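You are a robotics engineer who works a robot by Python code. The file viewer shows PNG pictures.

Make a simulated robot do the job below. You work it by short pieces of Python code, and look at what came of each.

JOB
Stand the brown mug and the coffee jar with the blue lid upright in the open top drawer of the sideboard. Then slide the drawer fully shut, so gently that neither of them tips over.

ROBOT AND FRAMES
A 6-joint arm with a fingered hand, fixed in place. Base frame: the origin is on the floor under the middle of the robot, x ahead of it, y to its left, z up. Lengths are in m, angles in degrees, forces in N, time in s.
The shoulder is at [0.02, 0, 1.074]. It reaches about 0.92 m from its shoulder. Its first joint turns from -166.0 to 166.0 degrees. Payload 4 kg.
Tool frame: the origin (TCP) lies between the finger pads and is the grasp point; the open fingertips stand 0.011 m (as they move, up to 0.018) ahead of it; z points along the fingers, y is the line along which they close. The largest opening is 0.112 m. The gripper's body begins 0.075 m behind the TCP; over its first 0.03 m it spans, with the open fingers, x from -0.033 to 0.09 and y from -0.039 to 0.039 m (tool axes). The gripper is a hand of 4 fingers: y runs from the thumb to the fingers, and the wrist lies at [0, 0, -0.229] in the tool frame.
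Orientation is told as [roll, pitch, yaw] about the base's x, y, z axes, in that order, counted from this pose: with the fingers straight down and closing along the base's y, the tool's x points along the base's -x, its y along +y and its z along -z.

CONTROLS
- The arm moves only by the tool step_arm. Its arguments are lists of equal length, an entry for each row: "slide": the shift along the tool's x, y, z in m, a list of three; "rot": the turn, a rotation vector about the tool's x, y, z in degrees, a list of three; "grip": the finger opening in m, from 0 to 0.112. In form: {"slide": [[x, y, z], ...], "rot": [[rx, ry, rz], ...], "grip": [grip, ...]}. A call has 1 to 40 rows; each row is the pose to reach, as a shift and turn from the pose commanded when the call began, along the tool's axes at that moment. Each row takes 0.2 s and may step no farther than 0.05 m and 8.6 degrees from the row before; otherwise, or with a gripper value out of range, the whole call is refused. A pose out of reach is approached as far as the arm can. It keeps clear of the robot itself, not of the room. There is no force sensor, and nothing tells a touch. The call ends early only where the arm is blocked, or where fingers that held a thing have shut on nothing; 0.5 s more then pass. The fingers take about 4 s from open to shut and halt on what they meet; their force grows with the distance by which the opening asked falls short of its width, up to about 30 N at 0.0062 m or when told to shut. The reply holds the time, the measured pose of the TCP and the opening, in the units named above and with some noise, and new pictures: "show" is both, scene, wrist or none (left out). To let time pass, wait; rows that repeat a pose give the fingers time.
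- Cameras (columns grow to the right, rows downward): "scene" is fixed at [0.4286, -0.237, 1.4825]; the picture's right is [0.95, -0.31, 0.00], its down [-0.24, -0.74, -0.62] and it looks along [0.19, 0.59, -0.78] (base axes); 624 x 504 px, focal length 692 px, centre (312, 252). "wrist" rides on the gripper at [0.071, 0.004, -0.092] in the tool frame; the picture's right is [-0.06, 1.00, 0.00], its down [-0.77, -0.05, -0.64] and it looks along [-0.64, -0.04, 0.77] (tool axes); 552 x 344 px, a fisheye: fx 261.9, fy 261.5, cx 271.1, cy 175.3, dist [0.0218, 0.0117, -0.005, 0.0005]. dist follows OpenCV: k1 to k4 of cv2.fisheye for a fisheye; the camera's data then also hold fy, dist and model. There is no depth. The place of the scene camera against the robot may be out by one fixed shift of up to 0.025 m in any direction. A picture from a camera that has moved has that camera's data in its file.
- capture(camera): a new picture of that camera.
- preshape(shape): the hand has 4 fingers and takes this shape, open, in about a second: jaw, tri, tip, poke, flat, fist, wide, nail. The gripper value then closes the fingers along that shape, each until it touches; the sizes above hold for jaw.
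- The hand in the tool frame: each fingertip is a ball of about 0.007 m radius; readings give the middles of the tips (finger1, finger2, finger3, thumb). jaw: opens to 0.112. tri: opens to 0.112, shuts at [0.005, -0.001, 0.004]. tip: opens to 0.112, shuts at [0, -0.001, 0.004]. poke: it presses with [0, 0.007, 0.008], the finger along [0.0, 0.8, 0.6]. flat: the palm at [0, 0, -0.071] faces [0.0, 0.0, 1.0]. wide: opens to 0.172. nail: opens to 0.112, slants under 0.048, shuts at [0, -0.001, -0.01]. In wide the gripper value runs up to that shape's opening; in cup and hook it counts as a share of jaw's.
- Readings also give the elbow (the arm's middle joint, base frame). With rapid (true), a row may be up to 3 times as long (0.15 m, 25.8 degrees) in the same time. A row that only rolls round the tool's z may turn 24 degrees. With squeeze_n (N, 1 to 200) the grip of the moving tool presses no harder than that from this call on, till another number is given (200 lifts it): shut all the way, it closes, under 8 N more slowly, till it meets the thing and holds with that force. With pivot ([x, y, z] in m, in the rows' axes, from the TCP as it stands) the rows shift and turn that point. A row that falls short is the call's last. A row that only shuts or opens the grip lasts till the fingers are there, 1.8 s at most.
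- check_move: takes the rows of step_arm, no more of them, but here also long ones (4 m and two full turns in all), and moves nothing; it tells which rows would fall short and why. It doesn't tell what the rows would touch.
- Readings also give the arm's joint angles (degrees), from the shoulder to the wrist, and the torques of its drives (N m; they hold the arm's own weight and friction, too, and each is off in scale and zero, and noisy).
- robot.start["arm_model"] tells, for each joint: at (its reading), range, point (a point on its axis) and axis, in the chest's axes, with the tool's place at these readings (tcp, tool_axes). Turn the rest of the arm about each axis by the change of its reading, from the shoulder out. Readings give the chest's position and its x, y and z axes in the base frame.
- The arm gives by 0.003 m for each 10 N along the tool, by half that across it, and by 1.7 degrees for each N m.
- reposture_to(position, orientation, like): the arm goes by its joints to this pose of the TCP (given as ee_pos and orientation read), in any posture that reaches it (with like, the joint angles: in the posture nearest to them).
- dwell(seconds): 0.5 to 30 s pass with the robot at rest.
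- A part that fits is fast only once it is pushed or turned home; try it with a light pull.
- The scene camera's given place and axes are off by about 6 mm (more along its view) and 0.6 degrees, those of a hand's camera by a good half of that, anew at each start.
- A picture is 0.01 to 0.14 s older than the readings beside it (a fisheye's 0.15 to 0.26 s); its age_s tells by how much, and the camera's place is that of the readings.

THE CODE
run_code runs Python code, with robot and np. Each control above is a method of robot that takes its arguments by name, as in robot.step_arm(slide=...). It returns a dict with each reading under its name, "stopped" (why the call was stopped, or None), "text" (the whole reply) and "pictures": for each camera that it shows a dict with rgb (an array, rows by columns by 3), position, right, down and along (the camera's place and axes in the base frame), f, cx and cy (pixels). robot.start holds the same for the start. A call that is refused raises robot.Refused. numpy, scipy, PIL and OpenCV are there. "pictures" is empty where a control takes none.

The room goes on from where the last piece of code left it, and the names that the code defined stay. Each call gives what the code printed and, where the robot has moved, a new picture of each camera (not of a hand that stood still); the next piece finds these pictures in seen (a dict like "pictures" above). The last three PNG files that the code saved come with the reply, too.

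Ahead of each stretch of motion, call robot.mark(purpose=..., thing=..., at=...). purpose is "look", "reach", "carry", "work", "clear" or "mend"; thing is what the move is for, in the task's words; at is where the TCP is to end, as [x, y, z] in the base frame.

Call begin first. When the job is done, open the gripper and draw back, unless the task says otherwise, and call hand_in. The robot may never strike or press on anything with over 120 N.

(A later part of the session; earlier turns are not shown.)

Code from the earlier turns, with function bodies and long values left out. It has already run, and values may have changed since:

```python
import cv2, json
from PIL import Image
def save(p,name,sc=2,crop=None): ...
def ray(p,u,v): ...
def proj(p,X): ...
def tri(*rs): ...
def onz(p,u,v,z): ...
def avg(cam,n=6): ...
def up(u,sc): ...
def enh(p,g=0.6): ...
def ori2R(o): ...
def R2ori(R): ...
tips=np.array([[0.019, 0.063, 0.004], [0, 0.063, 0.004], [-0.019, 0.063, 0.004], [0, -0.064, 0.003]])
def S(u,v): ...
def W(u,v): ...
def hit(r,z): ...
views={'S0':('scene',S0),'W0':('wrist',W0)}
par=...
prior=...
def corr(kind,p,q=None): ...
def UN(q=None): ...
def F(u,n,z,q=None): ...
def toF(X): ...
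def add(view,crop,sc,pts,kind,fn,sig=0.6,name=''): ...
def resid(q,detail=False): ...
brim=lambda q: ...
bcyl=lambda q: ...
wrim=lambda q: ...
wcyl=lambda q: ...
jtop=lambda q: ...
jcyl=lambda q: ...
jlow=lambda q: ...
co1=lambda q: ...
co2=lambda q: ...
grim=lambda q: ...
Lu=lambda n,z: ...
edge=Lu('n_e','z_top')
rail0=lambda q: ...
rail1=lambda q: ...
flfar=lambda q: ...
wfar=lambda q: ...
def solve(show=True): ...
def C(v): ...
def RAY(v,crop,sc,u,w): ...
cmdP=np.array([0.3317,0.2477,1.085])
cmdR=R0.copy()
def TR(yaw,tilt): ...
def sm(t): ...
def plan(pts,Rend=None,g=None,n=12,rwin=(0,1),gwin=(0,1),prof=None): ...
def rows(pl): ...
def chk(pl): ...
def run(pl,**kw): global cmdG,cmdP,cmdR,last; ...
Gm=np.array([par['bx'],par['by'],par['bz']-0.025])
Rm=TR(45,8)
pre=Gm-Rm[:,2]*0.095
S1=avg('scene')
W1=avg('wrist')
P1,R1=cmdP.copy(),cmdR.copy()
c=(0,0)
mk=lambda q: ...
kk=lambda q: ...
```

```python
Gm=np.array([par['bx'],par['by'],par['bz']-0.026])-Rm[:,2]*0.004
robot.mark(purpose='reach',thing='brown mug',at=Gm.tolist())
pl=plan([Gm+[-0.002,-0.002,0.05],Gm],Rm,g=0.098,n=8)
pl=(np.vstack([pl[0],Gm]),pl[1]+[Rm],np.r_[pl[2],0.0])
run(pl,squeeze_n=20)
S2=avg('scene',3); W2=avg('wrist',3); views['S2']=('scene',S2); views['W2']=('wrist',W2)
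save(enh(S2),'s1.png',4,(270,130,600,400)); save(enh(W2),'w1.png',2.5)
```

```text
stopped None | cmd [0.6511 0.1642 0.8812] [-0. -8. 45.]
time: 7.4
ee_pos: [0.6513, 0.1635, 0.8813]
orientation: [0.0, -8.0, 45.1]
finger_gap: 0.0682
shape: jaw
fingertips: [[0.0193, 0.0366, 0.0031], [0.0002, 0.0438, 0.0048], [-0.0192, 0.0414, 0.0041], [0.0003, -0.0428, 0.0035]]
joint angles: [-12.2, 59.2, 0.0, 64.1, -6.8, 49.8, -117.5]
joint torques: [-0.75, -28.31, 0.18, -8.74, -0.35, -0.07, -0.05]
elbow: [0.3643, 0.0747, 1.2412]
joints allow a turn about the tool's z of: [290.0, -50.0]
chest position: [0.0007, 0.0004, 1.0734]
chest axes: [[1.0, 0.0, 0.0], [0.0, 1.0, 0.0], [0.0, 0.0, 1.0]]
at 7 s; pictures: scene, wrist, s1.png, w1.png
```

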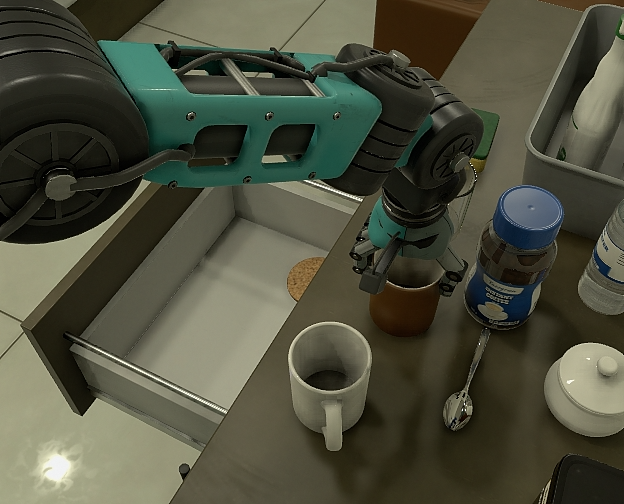

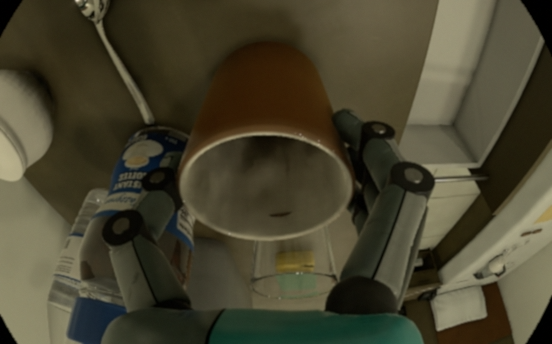

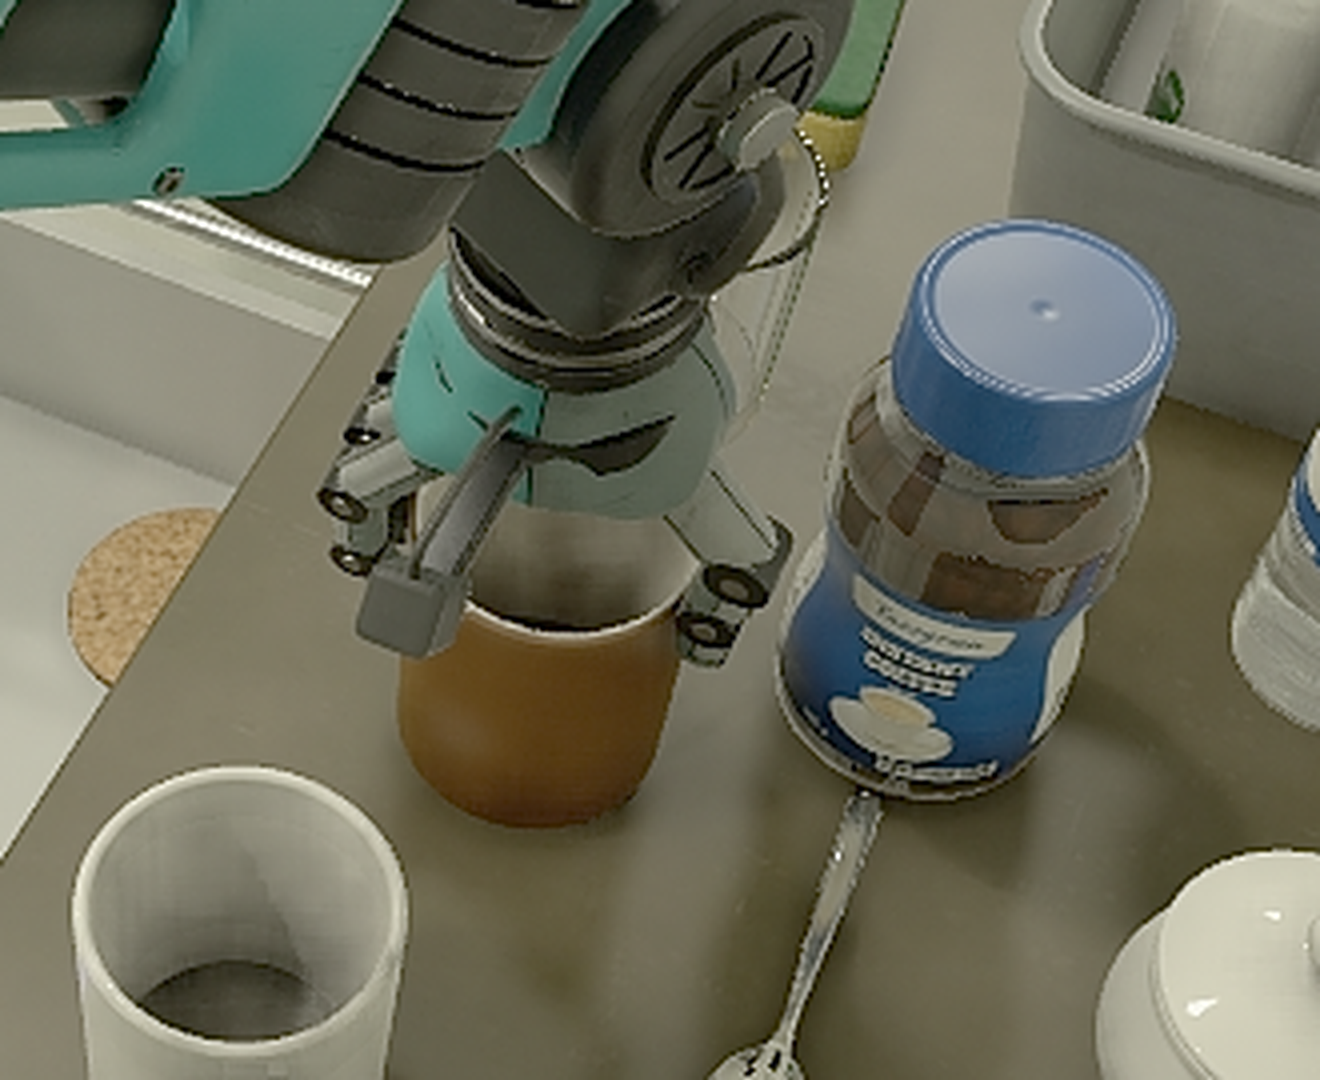

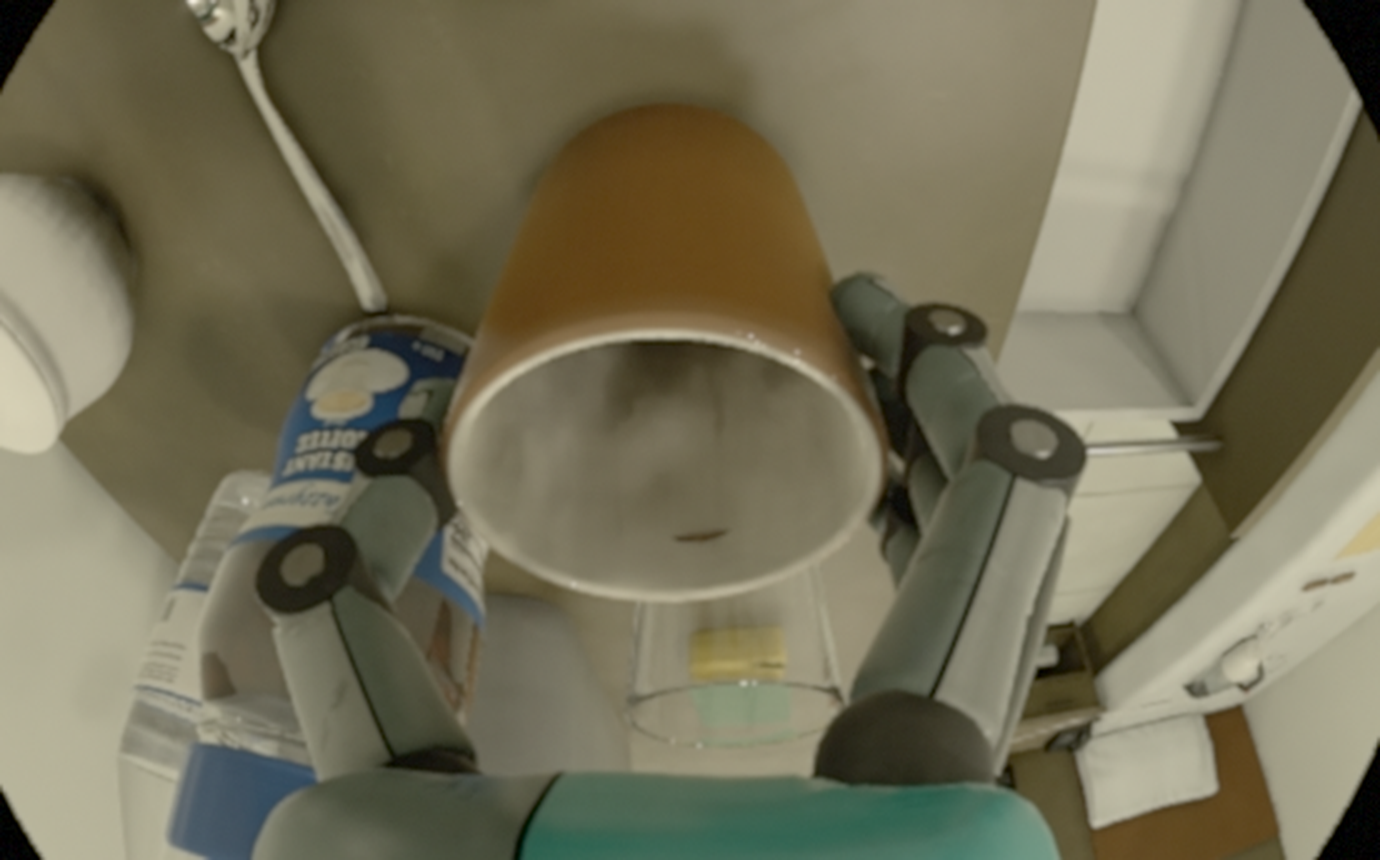

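```python
c=(0,0)
add('W2',c,2.5,[(1133,313)],'pt',lambda q:F(q['uc']+q['hi'],q['n_in'],q['z_fl'],q),0.6,'flc')
add('W2',c,2.5,[(1190,405)],'pt',lambda q:F(q['uc']+q['hi'],q['n_in'],q['z_w'],q),0.7,'wc')
add('W2',c,2.5,[(1094,2),(1016,312)],'line',edge,0.6,'edge')
add('W2',c,2.5,[(735,683),(735,745),(627,712)],'circ',grim,0.7,'grim')
add('W2',c,2.5,[(341,402)],'pt',kk,0.7,'label')
solve(False); print({k:round(par[k],4) for k in ('z_top','z_fl','n_in','n_fi','n_e','jx','jy','jz')})
hm=Gm[2]-par['z_top']; Pm=F(0.66,0.058,par['z_fl']+hm); g=toF(Gm); print(g,Pm)
robot.mark(purpose='carry',thing='brown mug',at=Pm.tolist())
pl=plan([Gm+[0,0,0.06],F(g[0],0.22,0.945),F(0.66,0.058,0.93),Pm+[0,0,0.025]],n=24)
print(toF(pl[0]))
run(pl)
S3=avg('scene',3); W3=avg('wrist',4); views['S3']=('scene',S3); views['W3']=('wrist',W3)
save(enh(S3),'s1.png',5,(130,70,400,340)); save(enh(W3),'w1.png',2.5)
```

```text
{'z_top': np.float64(0.8076), 'z_fl': np.float64(0.5829), 'n_in': np.float64(-0.0269), 'n_fi': np.float64(-0.0408), 'n_e': np.float64(0.2307), 'jx': np.float64(0.7626), 'jy': np.float64(0.14), 'jz': np.float64(0.9731)}
[0.5775 0.3425 0.8812] [0.509  0.4241 0.6565]
[[0.5775 0.3425 0.8839]
 [0.5775 0.342  0.8918]
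 [0.5775 0.3397 0.9042]
 [0.5775 0.333  0.9196]
 [0.5775 0.3182 0.9337]
 [0.5775 0.2959 0.9417]
 [0.5779 0.2693 0.9434]
 [0.5816 0.2405 0.9434]
 [0.5892 0.2105 0.9425]
 [0.6    0.1801 0.9408]
 [0.6134 0.1497 0.9385]
 [0.6283 0.1203 0.932 ]
 [0.64   0.0973 0.9108]
 [0.6475 0.0825 0.882 ]
 [0.6523 0.0732 0.8515]
 [0.6553 0.0671 0.8213]
 [0.6573 0.0633 0.7926]
 [0.6586 0.0608 0.766 ]
 [0.6593 0.0594 0.7422]
 [0.6597 0.0586 0.7216]
 [0.6599 0.0582 0.7047]
 [0.66   0.058  0.6921]
 [0.66   0.058  0.6842]
 [0.66   0.058  0.6815]]
stopped None | cmd [0.509  0.4241 0.6815] [-0. -8. 45.]
time: 12.6
ee_pos: [0.508, 0.424, 0.6819]
orientation: [-0.1, -7.9, 45.1]
finger_gap: 0.0672
shape: jaw
fingertips: [[0.0193, 0.0366, 0.0031], [0.0002, 0.0438, 0.0048], [-0.0192, 0.0414, 0.0041], [0.0003, -0.0428, 0.0035]]
joint angles: [-40.7, 79.2, 0.0, 59.6, -0.7, 33.2, -94.1]
joint torques: [-0.3, -32.88, 0.52, -7.65, -0.06, -0.32, -0.12]
elbow: [0.314, 0.2511, 1.1109]
joints allow a turn about the tool's z of: [260.0, -70.0]
chest position: [0.0008, 0.0004, 1.0734]
chest axes: [[1.0, 0.0, -0.0001], [0.0, 1.0, 0.0], [0.0001, 0.0, 1.0]]
at 13 s; pictures: scene, wrist, s1.png, w1.png
```

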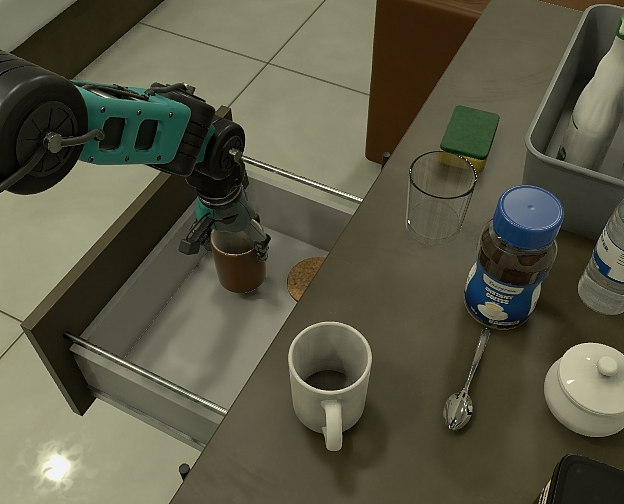

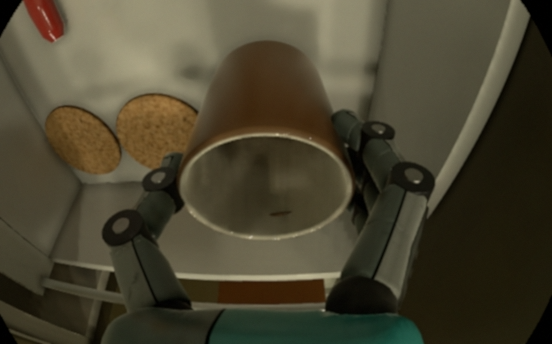

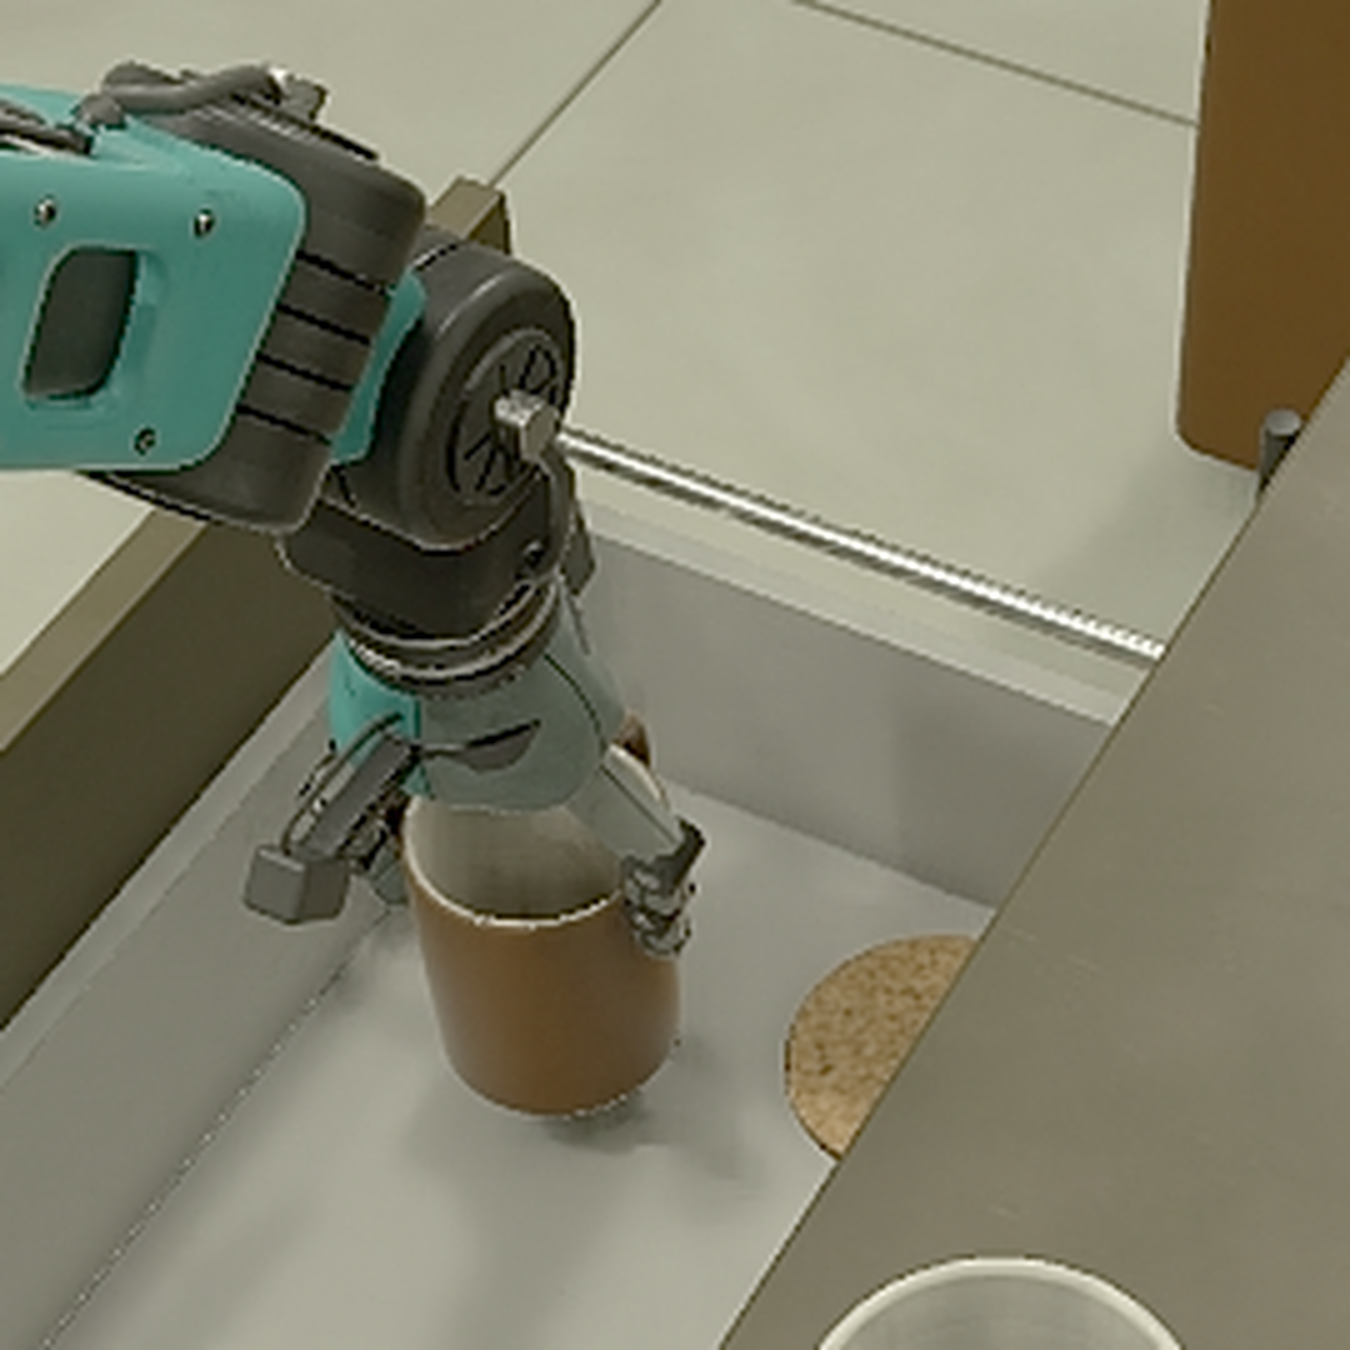

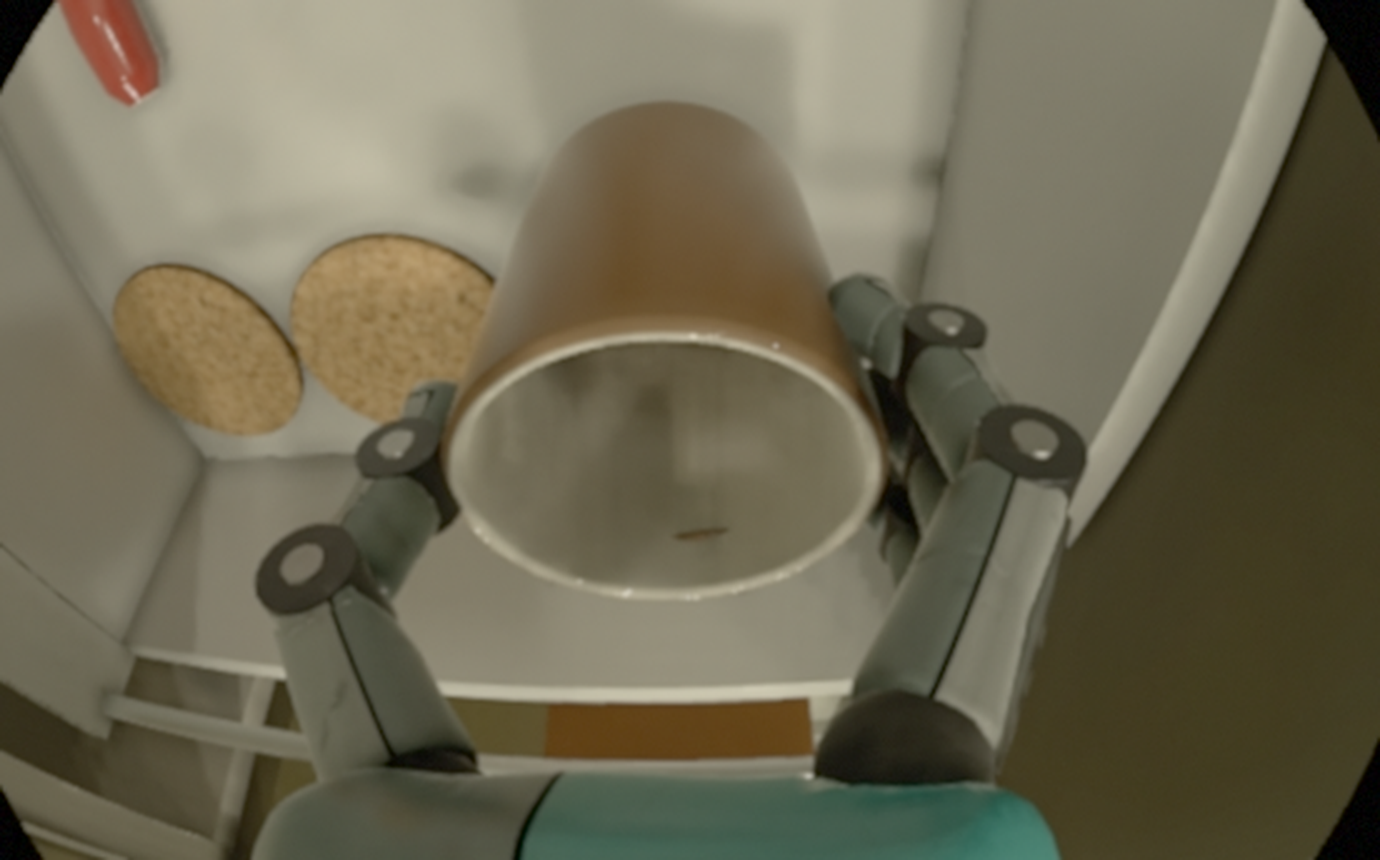

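```python
c=(0,0)
add('W3',c,2.5,[(292,320),(390,235),(320,257),(470,263),(340,398)],'circ',co1,0.6,'co1')
add('W3',c,2.5,[(113,320),(170,265),(250,300),(302,385),(245,435),(160,395)],'circ',co2,0.6,'co2')
add('W3',c,2.5,[(215,459),(340,454)],'line',flfar,0.7,'flfar')
add('W3',c,2.5,[(969,5),(942,170),(921,290)],'line',Lu('n_in','z_fl'),0.7,'flfront')
add('W3',c,2.5,[(1276,5),(1205,215),(1095,435)],'line',Lu('n_in','z_w'),0.8,'wfront')
add('W3',c,2.5,[(140,648),(460,682),(830,682)],'line',wfar,0.7,'wfar')
solve()
print('opener end',toF(hit(RAY('W3',c,2.5,140,95),par['z_fl']+0.005)),'opener head',toF(hit(RAY('W0',c,3,705,290),par['z_fl']+0.003)),'back',toF(hit(RAY('W3',c,2.5,205,459),par['z_fl'])))
```

```text
3 ang 44.8927(0.1322); n_e 0.2321(0.0019); z_top 0.8062(0.0016); n_fo -0.0573(0.0019); n_fi -0.0406(0.0021); z_ft 0.7805(0.0016); z_fb 0.5504(0.0026); uc 0.5980(0.0009); hw 0.2270(0.0006); z_fl 0.5808(0.0016); n_in -0.0277(0.0022); hi 0.1850(0.0005); z_w 0.6924(0.0015); z_r 0.7217(0.0017); bx 0.6528(0.0009); by 0.1639(0.0011); bz 0.9026(0.0016); br 0.0373(0.0002); bro 0.0384(0.0003); wx 0.5364(0.0009); wy 0.0807(0.0012); wz 0.9018(0.0016); wr 0.0379(0.0002); wro 0.0393(0.0004); jx 0.7648(0.0012); jy 0.1393(0.0013); jz 0.9720(0.0018); jr 0.0322(0.0003); jb 0.0400(0.0012); jzl 0.9456(0.0018); c1x 0.6259(0.0011); c1y 0.3882(0.0012); c2x 0.6957(0.0014); c2y 0.3098(0.0014); cr 0.0502(0.0004); gx 0.7418(0.0011); gy 0.2718(0.0014); gz 0.8996(0.0017); gr 0.0382(0.0003); sp0 -0.0078(0.0015); sr0 0.2035(0.0774); wp0 0.0028(0.0011); wr0 -0.2845(0.0839); sp1 0.0039(0.0012); sr1 -0.4622(0.0943); wp1 0.0019(0.0011); wr1 -0.5793(0.0909); sp2 0.0038(0.0022); sr2 0.0585(0.1129); wp2 -0.0107(0.0014); wr2 -0.3364(0.0803); m0 0.6717(0.0017); m1 0.1905(0.0020); m2 0.8903(0.0032); k0 0.7371(0.0015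); k1 0.1118(0.0012); k2 0.8497(0.0019)
rms 0.7561793617042643 [(('W1', 'fc'), 2.6), (('W2', 'wc'), 3.4)]
opener end [0.5946 0.2316 0.5858] opener head [0.4571 0.2547 0.5838] back [0.7822 0.3237 0.5808]
at 13 s; pictures: none, as the robot has not moved
```

```python
def tq(n=5):
    rs=[robot.capture(camera='wrist') for _ in range(n)]
    return np.mean([r['joint torques'] for r in rs],0),np.mean([r['ee_pos'] for r in rs],0)
try: print(tq())
except Exception as e: print(e, robot.capture(camera='wrist').keys())
Pm=np.array([cmdP[0],cmdP[1],Gm[2]-(par['z_top']-par['z_fl'])-0.0008])
robot.mark(purpose='carry',thing='brown mug',at=Pm.tolist())
run(plan([Pm],n=6))
try: print(tq())
except Exception as e: print(e)
S4=avg('scene',3); W4=avg('wrist',4)
save(enh(S4),'s1.png',6,(170,170,340,330)); save(enh(W4),'w1.png',2.5)
```

```text
'joint torques' dict_keys(['stopped', 'text', 'taken', 'pictures'])
stopped None | cmd [0.509  0.4241 0.6551] [-0. -8. 45.]
time: 14.1
ee_pos: [0.5089, 0.4249, 0.6561]
orientation: [0.0, -8.0, 45.1]
finger_gap: 0.0672
shape: jaw
fingertips: [[0.0193, 0.0366, 0.0031], [0.0002, 0.0438, 0.0048], [-0.0192, 0.0414, 0.0041], [0.0003, -0.0428, 0.0035]]
joint angles: [-40.7, 82.7, 0.0, 56.3, -0.7, 32.9, -94.0]
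joint torques: [-0.14, -29.88, 0.27, -6.78, -0.26, -0.41, -0.08]
elbow: [0.3165, 0.2545, 1.0859]
joints allow a turn about the tool's z of: [260.0, -70.0]
chest position: [0.0007, 0.0003, 1.0734]
chest axes: [[1.0, 0.0, 0.0], [0.0, 1.0, 0.0001], [0.0, -0.0001, 1.0]]
'joint torques'
at 14 s; pictures: scene, wrist, s1.png, w1.png
```

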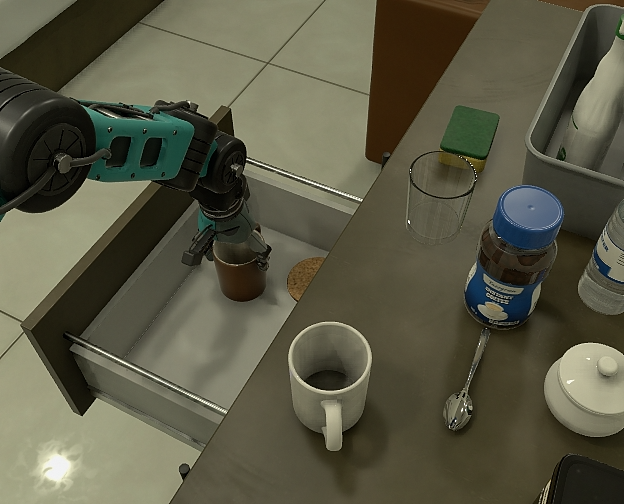

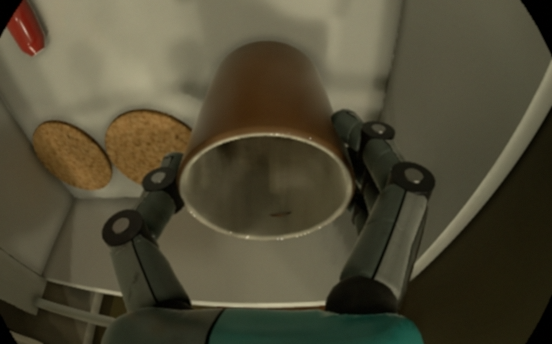

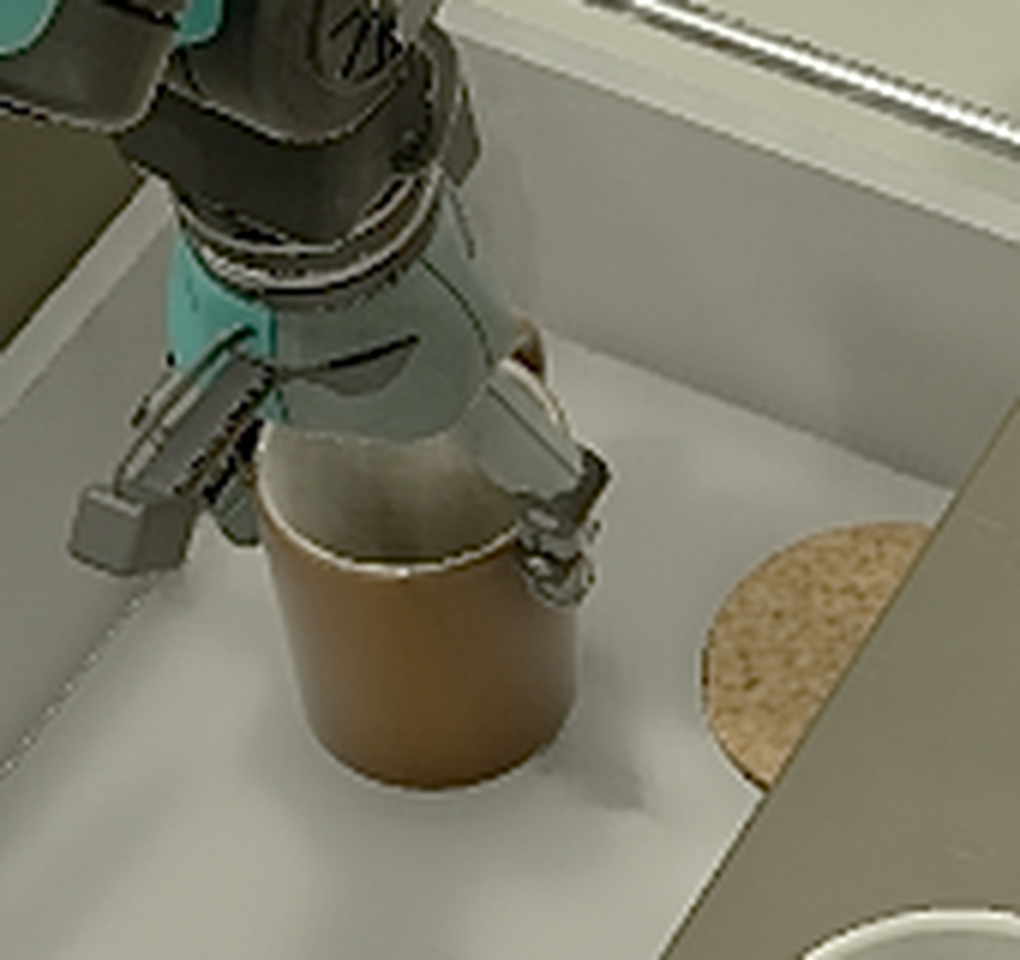

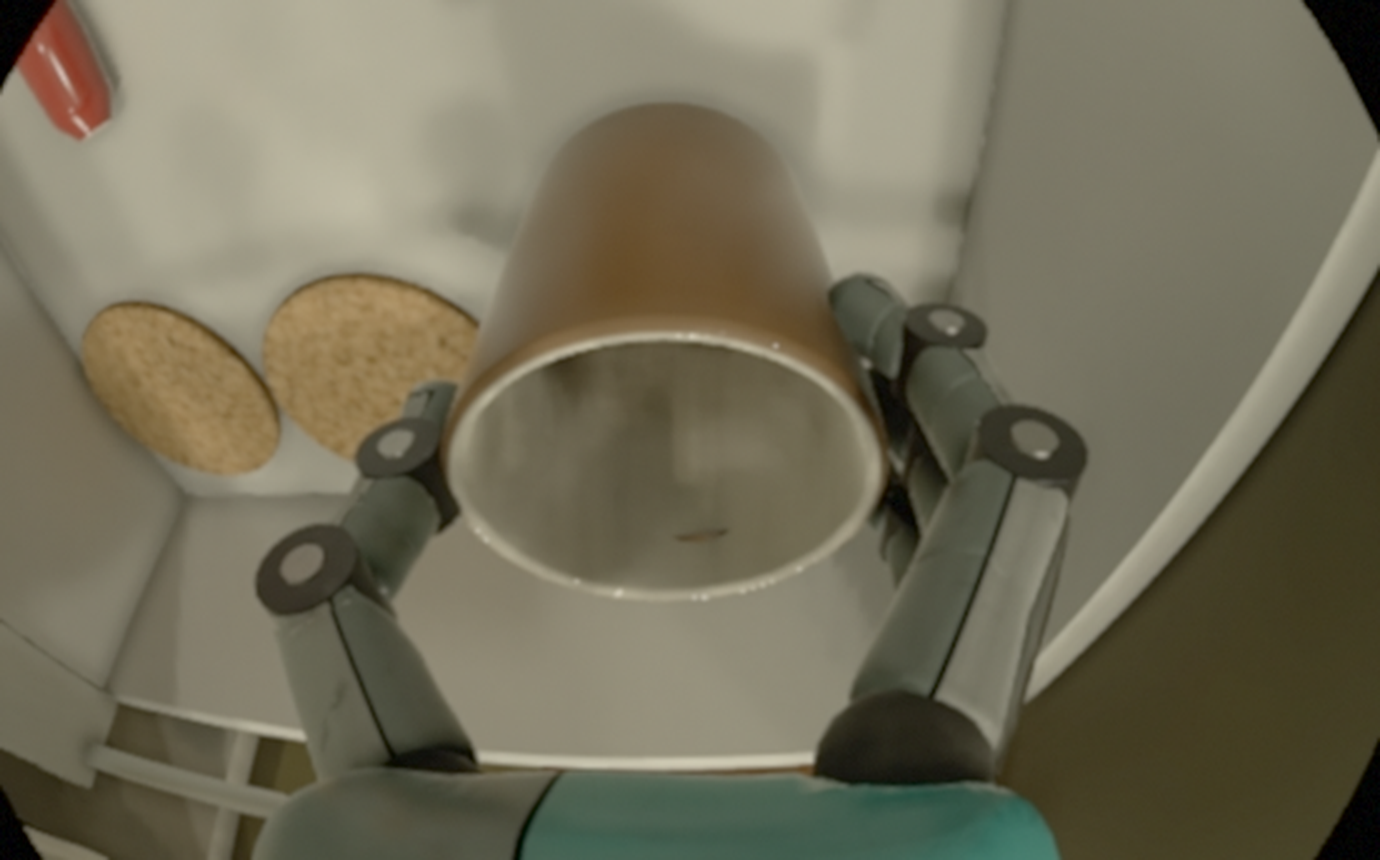

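```python
print('tub corner',tri(RAY('S0',(0,0),2.5,1322,358),RAY('W1',(0,0),3,682,770),RAY('W0',(0,0),3,875,880)))
upP=cmdP+[-0.004,-0.004,0.07]
robot.mark(purpose='clear',thing='brown mug',at=upP.tolist())
pl=plan([upP],n=4); pl=(np.vstack([cmdP,pl[0]]),[cmdR]+pl[1],np.full(5,0.098))
run(pl)
Rj=TR(12,22)
Gj=np.array([par['jx'],par['jy'],(par['jz']+par['jzl'])/2-0.001])-Rj[:,2]*0.004; prej=Gj-Rj[:,2]*0.065
plj=plan([F(0.65,0.06,0.98),[0.66,0.15,1.06],prej],Rj,g=0.095,n=19,rwin=(0.2,0.95)); chk(plj); print(plj[0])
chk(([prej,Gj,Gj+[-0.003,0,0.035],F(0.58,0.33,1.0),F(0.55,0.11,0.98),F(0.55,0.11,0.735)],[Rj]*4+[TR(35,22)]*2,[0.1]*6))
```

```text
tub corner (array([0.8416, 0.2633, 0.9251]), [0.0017489848810989387, 0.002141052950016935, 0.0013518708240921509])
stopped None | cmd [0.505  0.4201 0.7251] [-0. -8. 45.]
time: 16.7
ee_pos: [0.5044, 0.4205, 0.7254]
orientation: [0.0, -8.0, 45.1]
finger_gap: 0.098
shape: jaw
fingertips: [[0.0193, 0.0554, 0.0048], [-0.0004, 0.0538, 0.005], [-0.0183, 0.055, 0.0043], [0.0, -0.0572, 0.0023]]
joint angles: [-40.6, 72.8, 0.0, 65.9, -0.7, 33.2, -94.1]
joint torques: [-0.25, -28.77, 0.5, -7.01, -0.08, 0.03, -0.08]
elbow: [0.3098, 0.2489, 1.1553]
joints allow a turn about the tool's z of: [260.0, -70.0]
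chest position: [0.0007, 0.0004, 1.0734]
chest axes: [[1.0, 0.0, 0.0], [0.0, 1.0, 0.0], [0.0, 0.0, 1.0]]
max step 0.046337036597756905
every row is in reach
fingertips at the last pose, as now bent (base frame): [[0.713, 0.184, 1.01], [0.73, 0.188, 1.017], [0.747, 0.192, 1.025], [0.753, 0.077, 1.019]]
[[0.505  0.4201 0.7298]
 [0.5049 0.4197 0.7433]
 [0.5052 0.4187 0.7645]
 [0.506  0.4165 0.7923]
 [0.5079 0.4124 0.8256]
 [0.5115 0.4052 0.8629]
 [0.5177 0.3936 0.9026]
 [0.5275 0.3759 0.9421]
 [0.542  0.3506 0.9775]
 [0.5609 0.318  1.0045]
 [0.5827 0.281  1.0206]
 [0.6059 0.2445 1.0306]
 [0.6306 0.2114 1.0373]
 [0.6561 0.1832 1.0403]
 [0.6815 0.1613 1.0393]
 [0.7047 0.1466 1.0348]
 [0.7233 0.1384 1.0288]
 [0.7353 0.1348 1.0238]
 [0.7395 0.1339 1.0218]]
max step 0.47433635175024796
every row is in reach
fingertips at the last pose, as now bent (base frame): [[0.423, 0.346, 0.724], [0.437, 0.356, 0.731], [0.451, 0.366, 0.739], [0.501, 0.263, 0.732]]
at 17 s; pictures: scene, wrist
```

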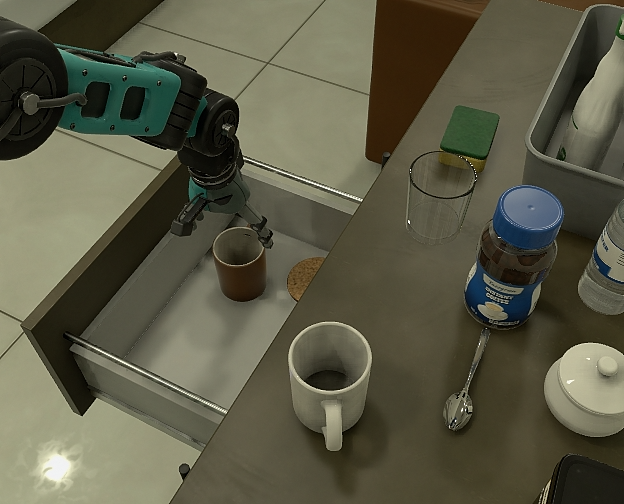

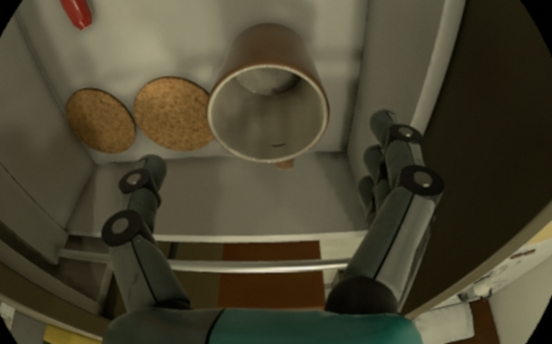

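```python
W5=avg('wrist',5); views['W5']=('wrist',W5)
robot.mark(purpose='reach',thing='coffee jar with the blue lid',at=Gj.tolist())
run(plj)
S6=avg('scene',3); W6=avg('wrist',4); views['S6']=('scene',S6); views['W6']=('wrist',W6)
def overlay(v,curves,name,sc=3,crop=None,g=0.6):
    p=C(v); im=enh(p,g).astype(np.uint8); crop=crop or (0,0,im.shape[1],im.shape[0])
    im=cv2.resize(im[crop[1]:crop[3],crop[0]:crop[2]],None,fx=sc,fy=sc,interpolation=cv2.INTER_CUBIC)
    for cu in curves:
        for u,w in (proj(p,cu)-np.array(crop[:2])+0.5)*sc-0.5: cv2.circle(im,(int(round(u)),int(round(w))),1,(255,0,0),-1)
    Image.fromarray(im).save(name)
def circ(x,y,z,r,n=40): a=np.linspace(0,2*np.pi,n,endpoint=False); return np.stack([x+r*np.cos(a),y+r*np.sin(a),np.full(n,z)],1)
jc=[circ(*jtop(par)),circ(*jlow(par)),[[par['jx'],par['jy'],par['jz']]],circ(*grim(par))]
overlay('W6',jc,'w1.png',3); save(enh(S6),'s1.png',4,(340,90,624,360)); save(enh(W5,0.45),'w2.png',6,(0,150,230,344))
```

```text
stopped None | cmd [0.7395 0.1339 1.0218] [ -0. -22.  12.]
time: 20.9
ee_pos: [0.7403, 0.134, 1.0226]
orientation: [-0.2, -22.1, 12.1]
finger_gap: 0.096
shape: jaw
fingertips: [[0.0192, 0.0534, 0.0054], [-0.0003, 0.0525, 0.0053], [-0.0198, 0.054, 0.0035], [0.0002, -0.0553, 0.0025]]
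joint angles: [-10.3, 56.2, 0.0, 45.7, -0.9, 56.1, -91.0]
joint torques: [-0.34, -29.52, 0.45, -8.47, -0.11, -0.38, -0.12]
elbow: [0.3563, 0.0612, 1.2604]
joints allow a turn about the tool's z of: [260.0, -80.0]
chest position: [0.0007, 0.0004, 1.0734]
chest axes: [[1.0, 0.0, 0.0], [0.0, 1.0, 0.0], [0.0, 0.0, 1.0]]
at 21 s; pictures: scene, wrist, w1.png, s1.png, w2.png
```

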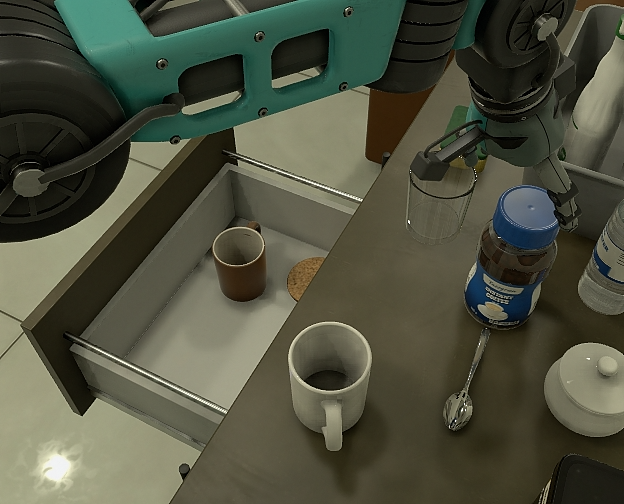

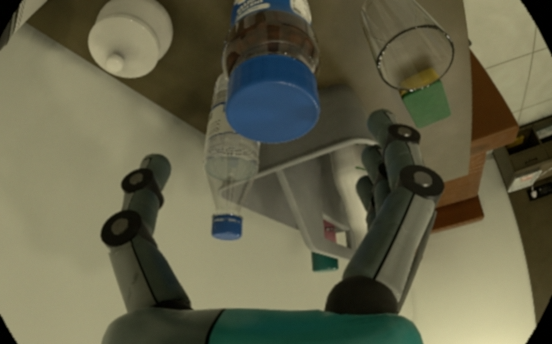

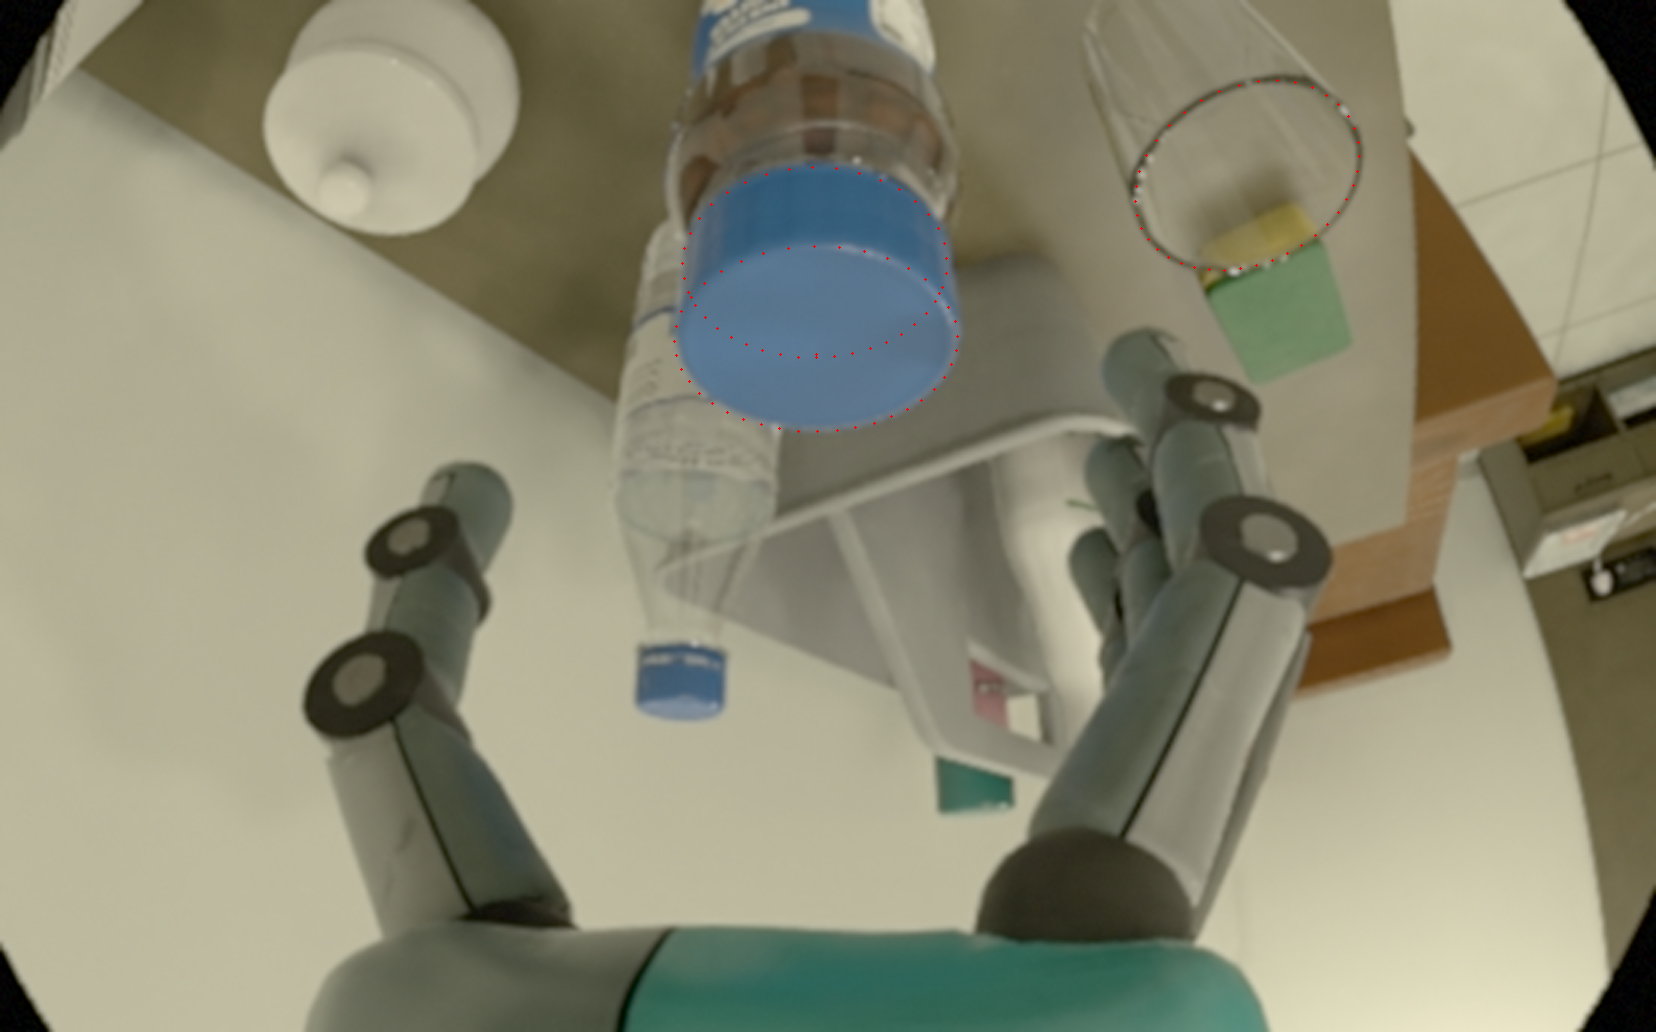

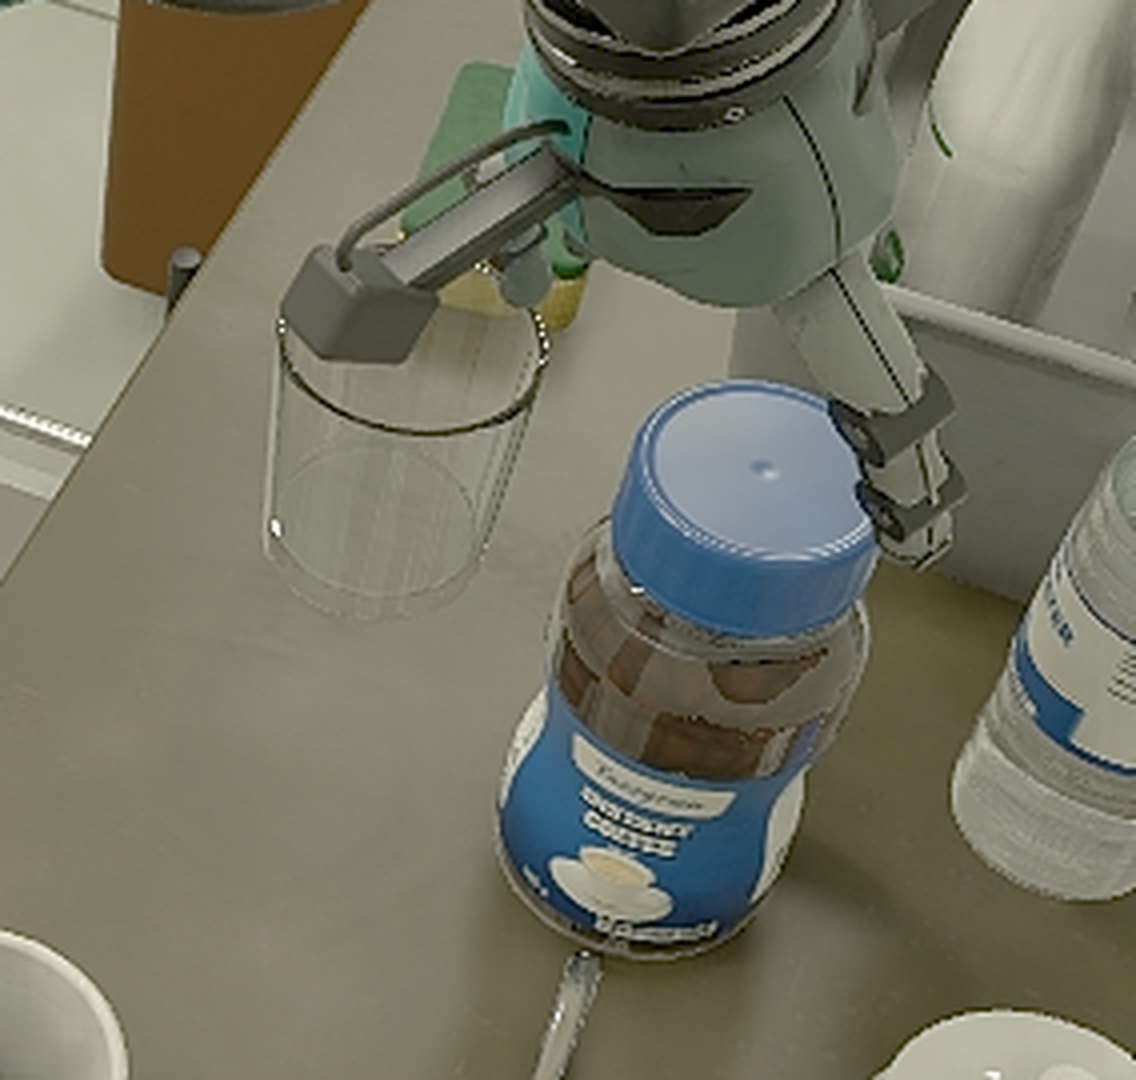

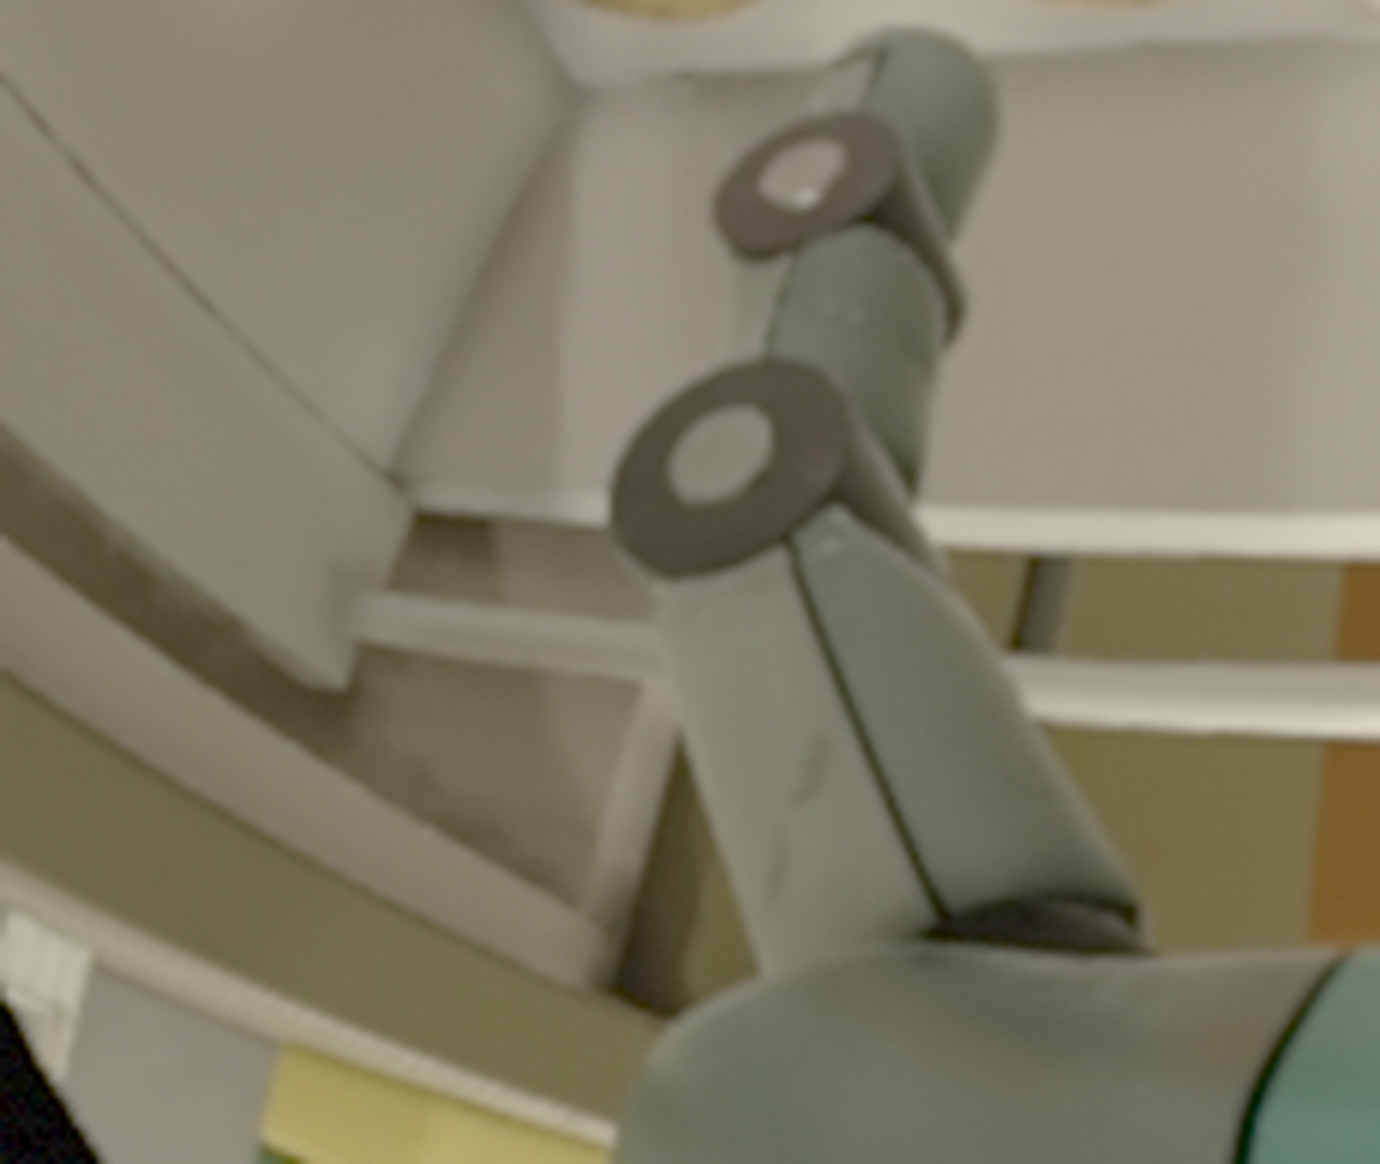

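```python
def hitn(r,n): o,d=r; N=UN()[1]; return o+d*(n-o@N)/(d@N)
def hitu(r,u): o,d=r; U=UN()[0]; return o+d*(u-o@U)/(d@U)
r5=RAY('W5',(0,150),6,588,915); X,e=tri(r5,RAY('W3',(0,0),2.5,212,845)); print('opening corner',toF(X),e,toF(hitu(r5,par['uc']+par['hw']-0.0165)))
print('rail low edge',toF(hitn(RAY('W5',(0,150),6,5,540),toF(X)[1])),'top low edge',toF(hitn(RAY('W5',(0,150),6,300,852),par['n_e'])),'top edge',toF(hitn(RAY('W5',(0,150),6,300,1030),par['n_e'])),'jar top in drawer',par['z_fl']+par['jz']-par['z_top'])
Gj=np.array([par['jx']-0.0005,par['jy']+0.0003,(par['jz']+par['jzl'])/2-0.002])-Rj[:,2]*0.004
robot.mark(purpose='reach',thing='coffee jar with the blue lid',at=Gj.tolist())
pl=plan([Gj],Rj,g=0.086,n=6)
pl=(np.vstack([pl[0],Gj]),pl[1]+[Rj],np.r_[pl[2],0.0])
run(pl,squeeze_n=30)
S7=avg('scene',3); W7=avg('wrist',3); views['S7']=('scene',S7); views['W7']=('wrist',W7)
overlay('W7',jc,'w1.png',3); overlay('S7',jc,'s1.png',4,(340,90,624,360))
```

```text
opening corner [0.8174 0.2617 0.7673] [0.001145345367582427, 0.0011453453675825496] [0.8085 0.2529 0.7692]
rail low edge [0.677  0.2617 0.7675] top low edge [0.7203 0.2321 0.7864] top edge [0.7294 0.2321 0.8088] jar top in drawer 0.7466620773876089
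stopped None | cmd [0.7629 0.1393 0.9605] [  0. -22.  12.]
time: 25.0
ee_pos: [0.7628, 0.1395, 0.96]
orientation: [-0.2, -22.1, 12.1]
finger_gap: 0.0549
shape: jaw
fingertips: [[0.0191, 0.0333, 0.0036], [0.0001, 0.04, 0.0051], [-0.0185, 0.036, 0.0043], [0.0003, -0.033, 0.0027]]
joint angles: [-10.4, 64.9, 0.0, 38.4, -0.8, 54.7, -90.9]
joint torques: [0.39, -30.93, 0.4, -10.42, 0.04, -0.37, -0.08]
elbow: [0.3803, 0.067, 1.2045]
joints allow a turn about the tool's z of: [260.0, -80.0]
chest position: [0.0007, 0.0004, 1.0734]
chest axes: [[1.0, 0.0, 0.0], [0.0, 1.0, 0.0], [0.0, 0.0, 1.0]]
at 25 s; pictures: scene, wrist, w1.png, s1.png
```

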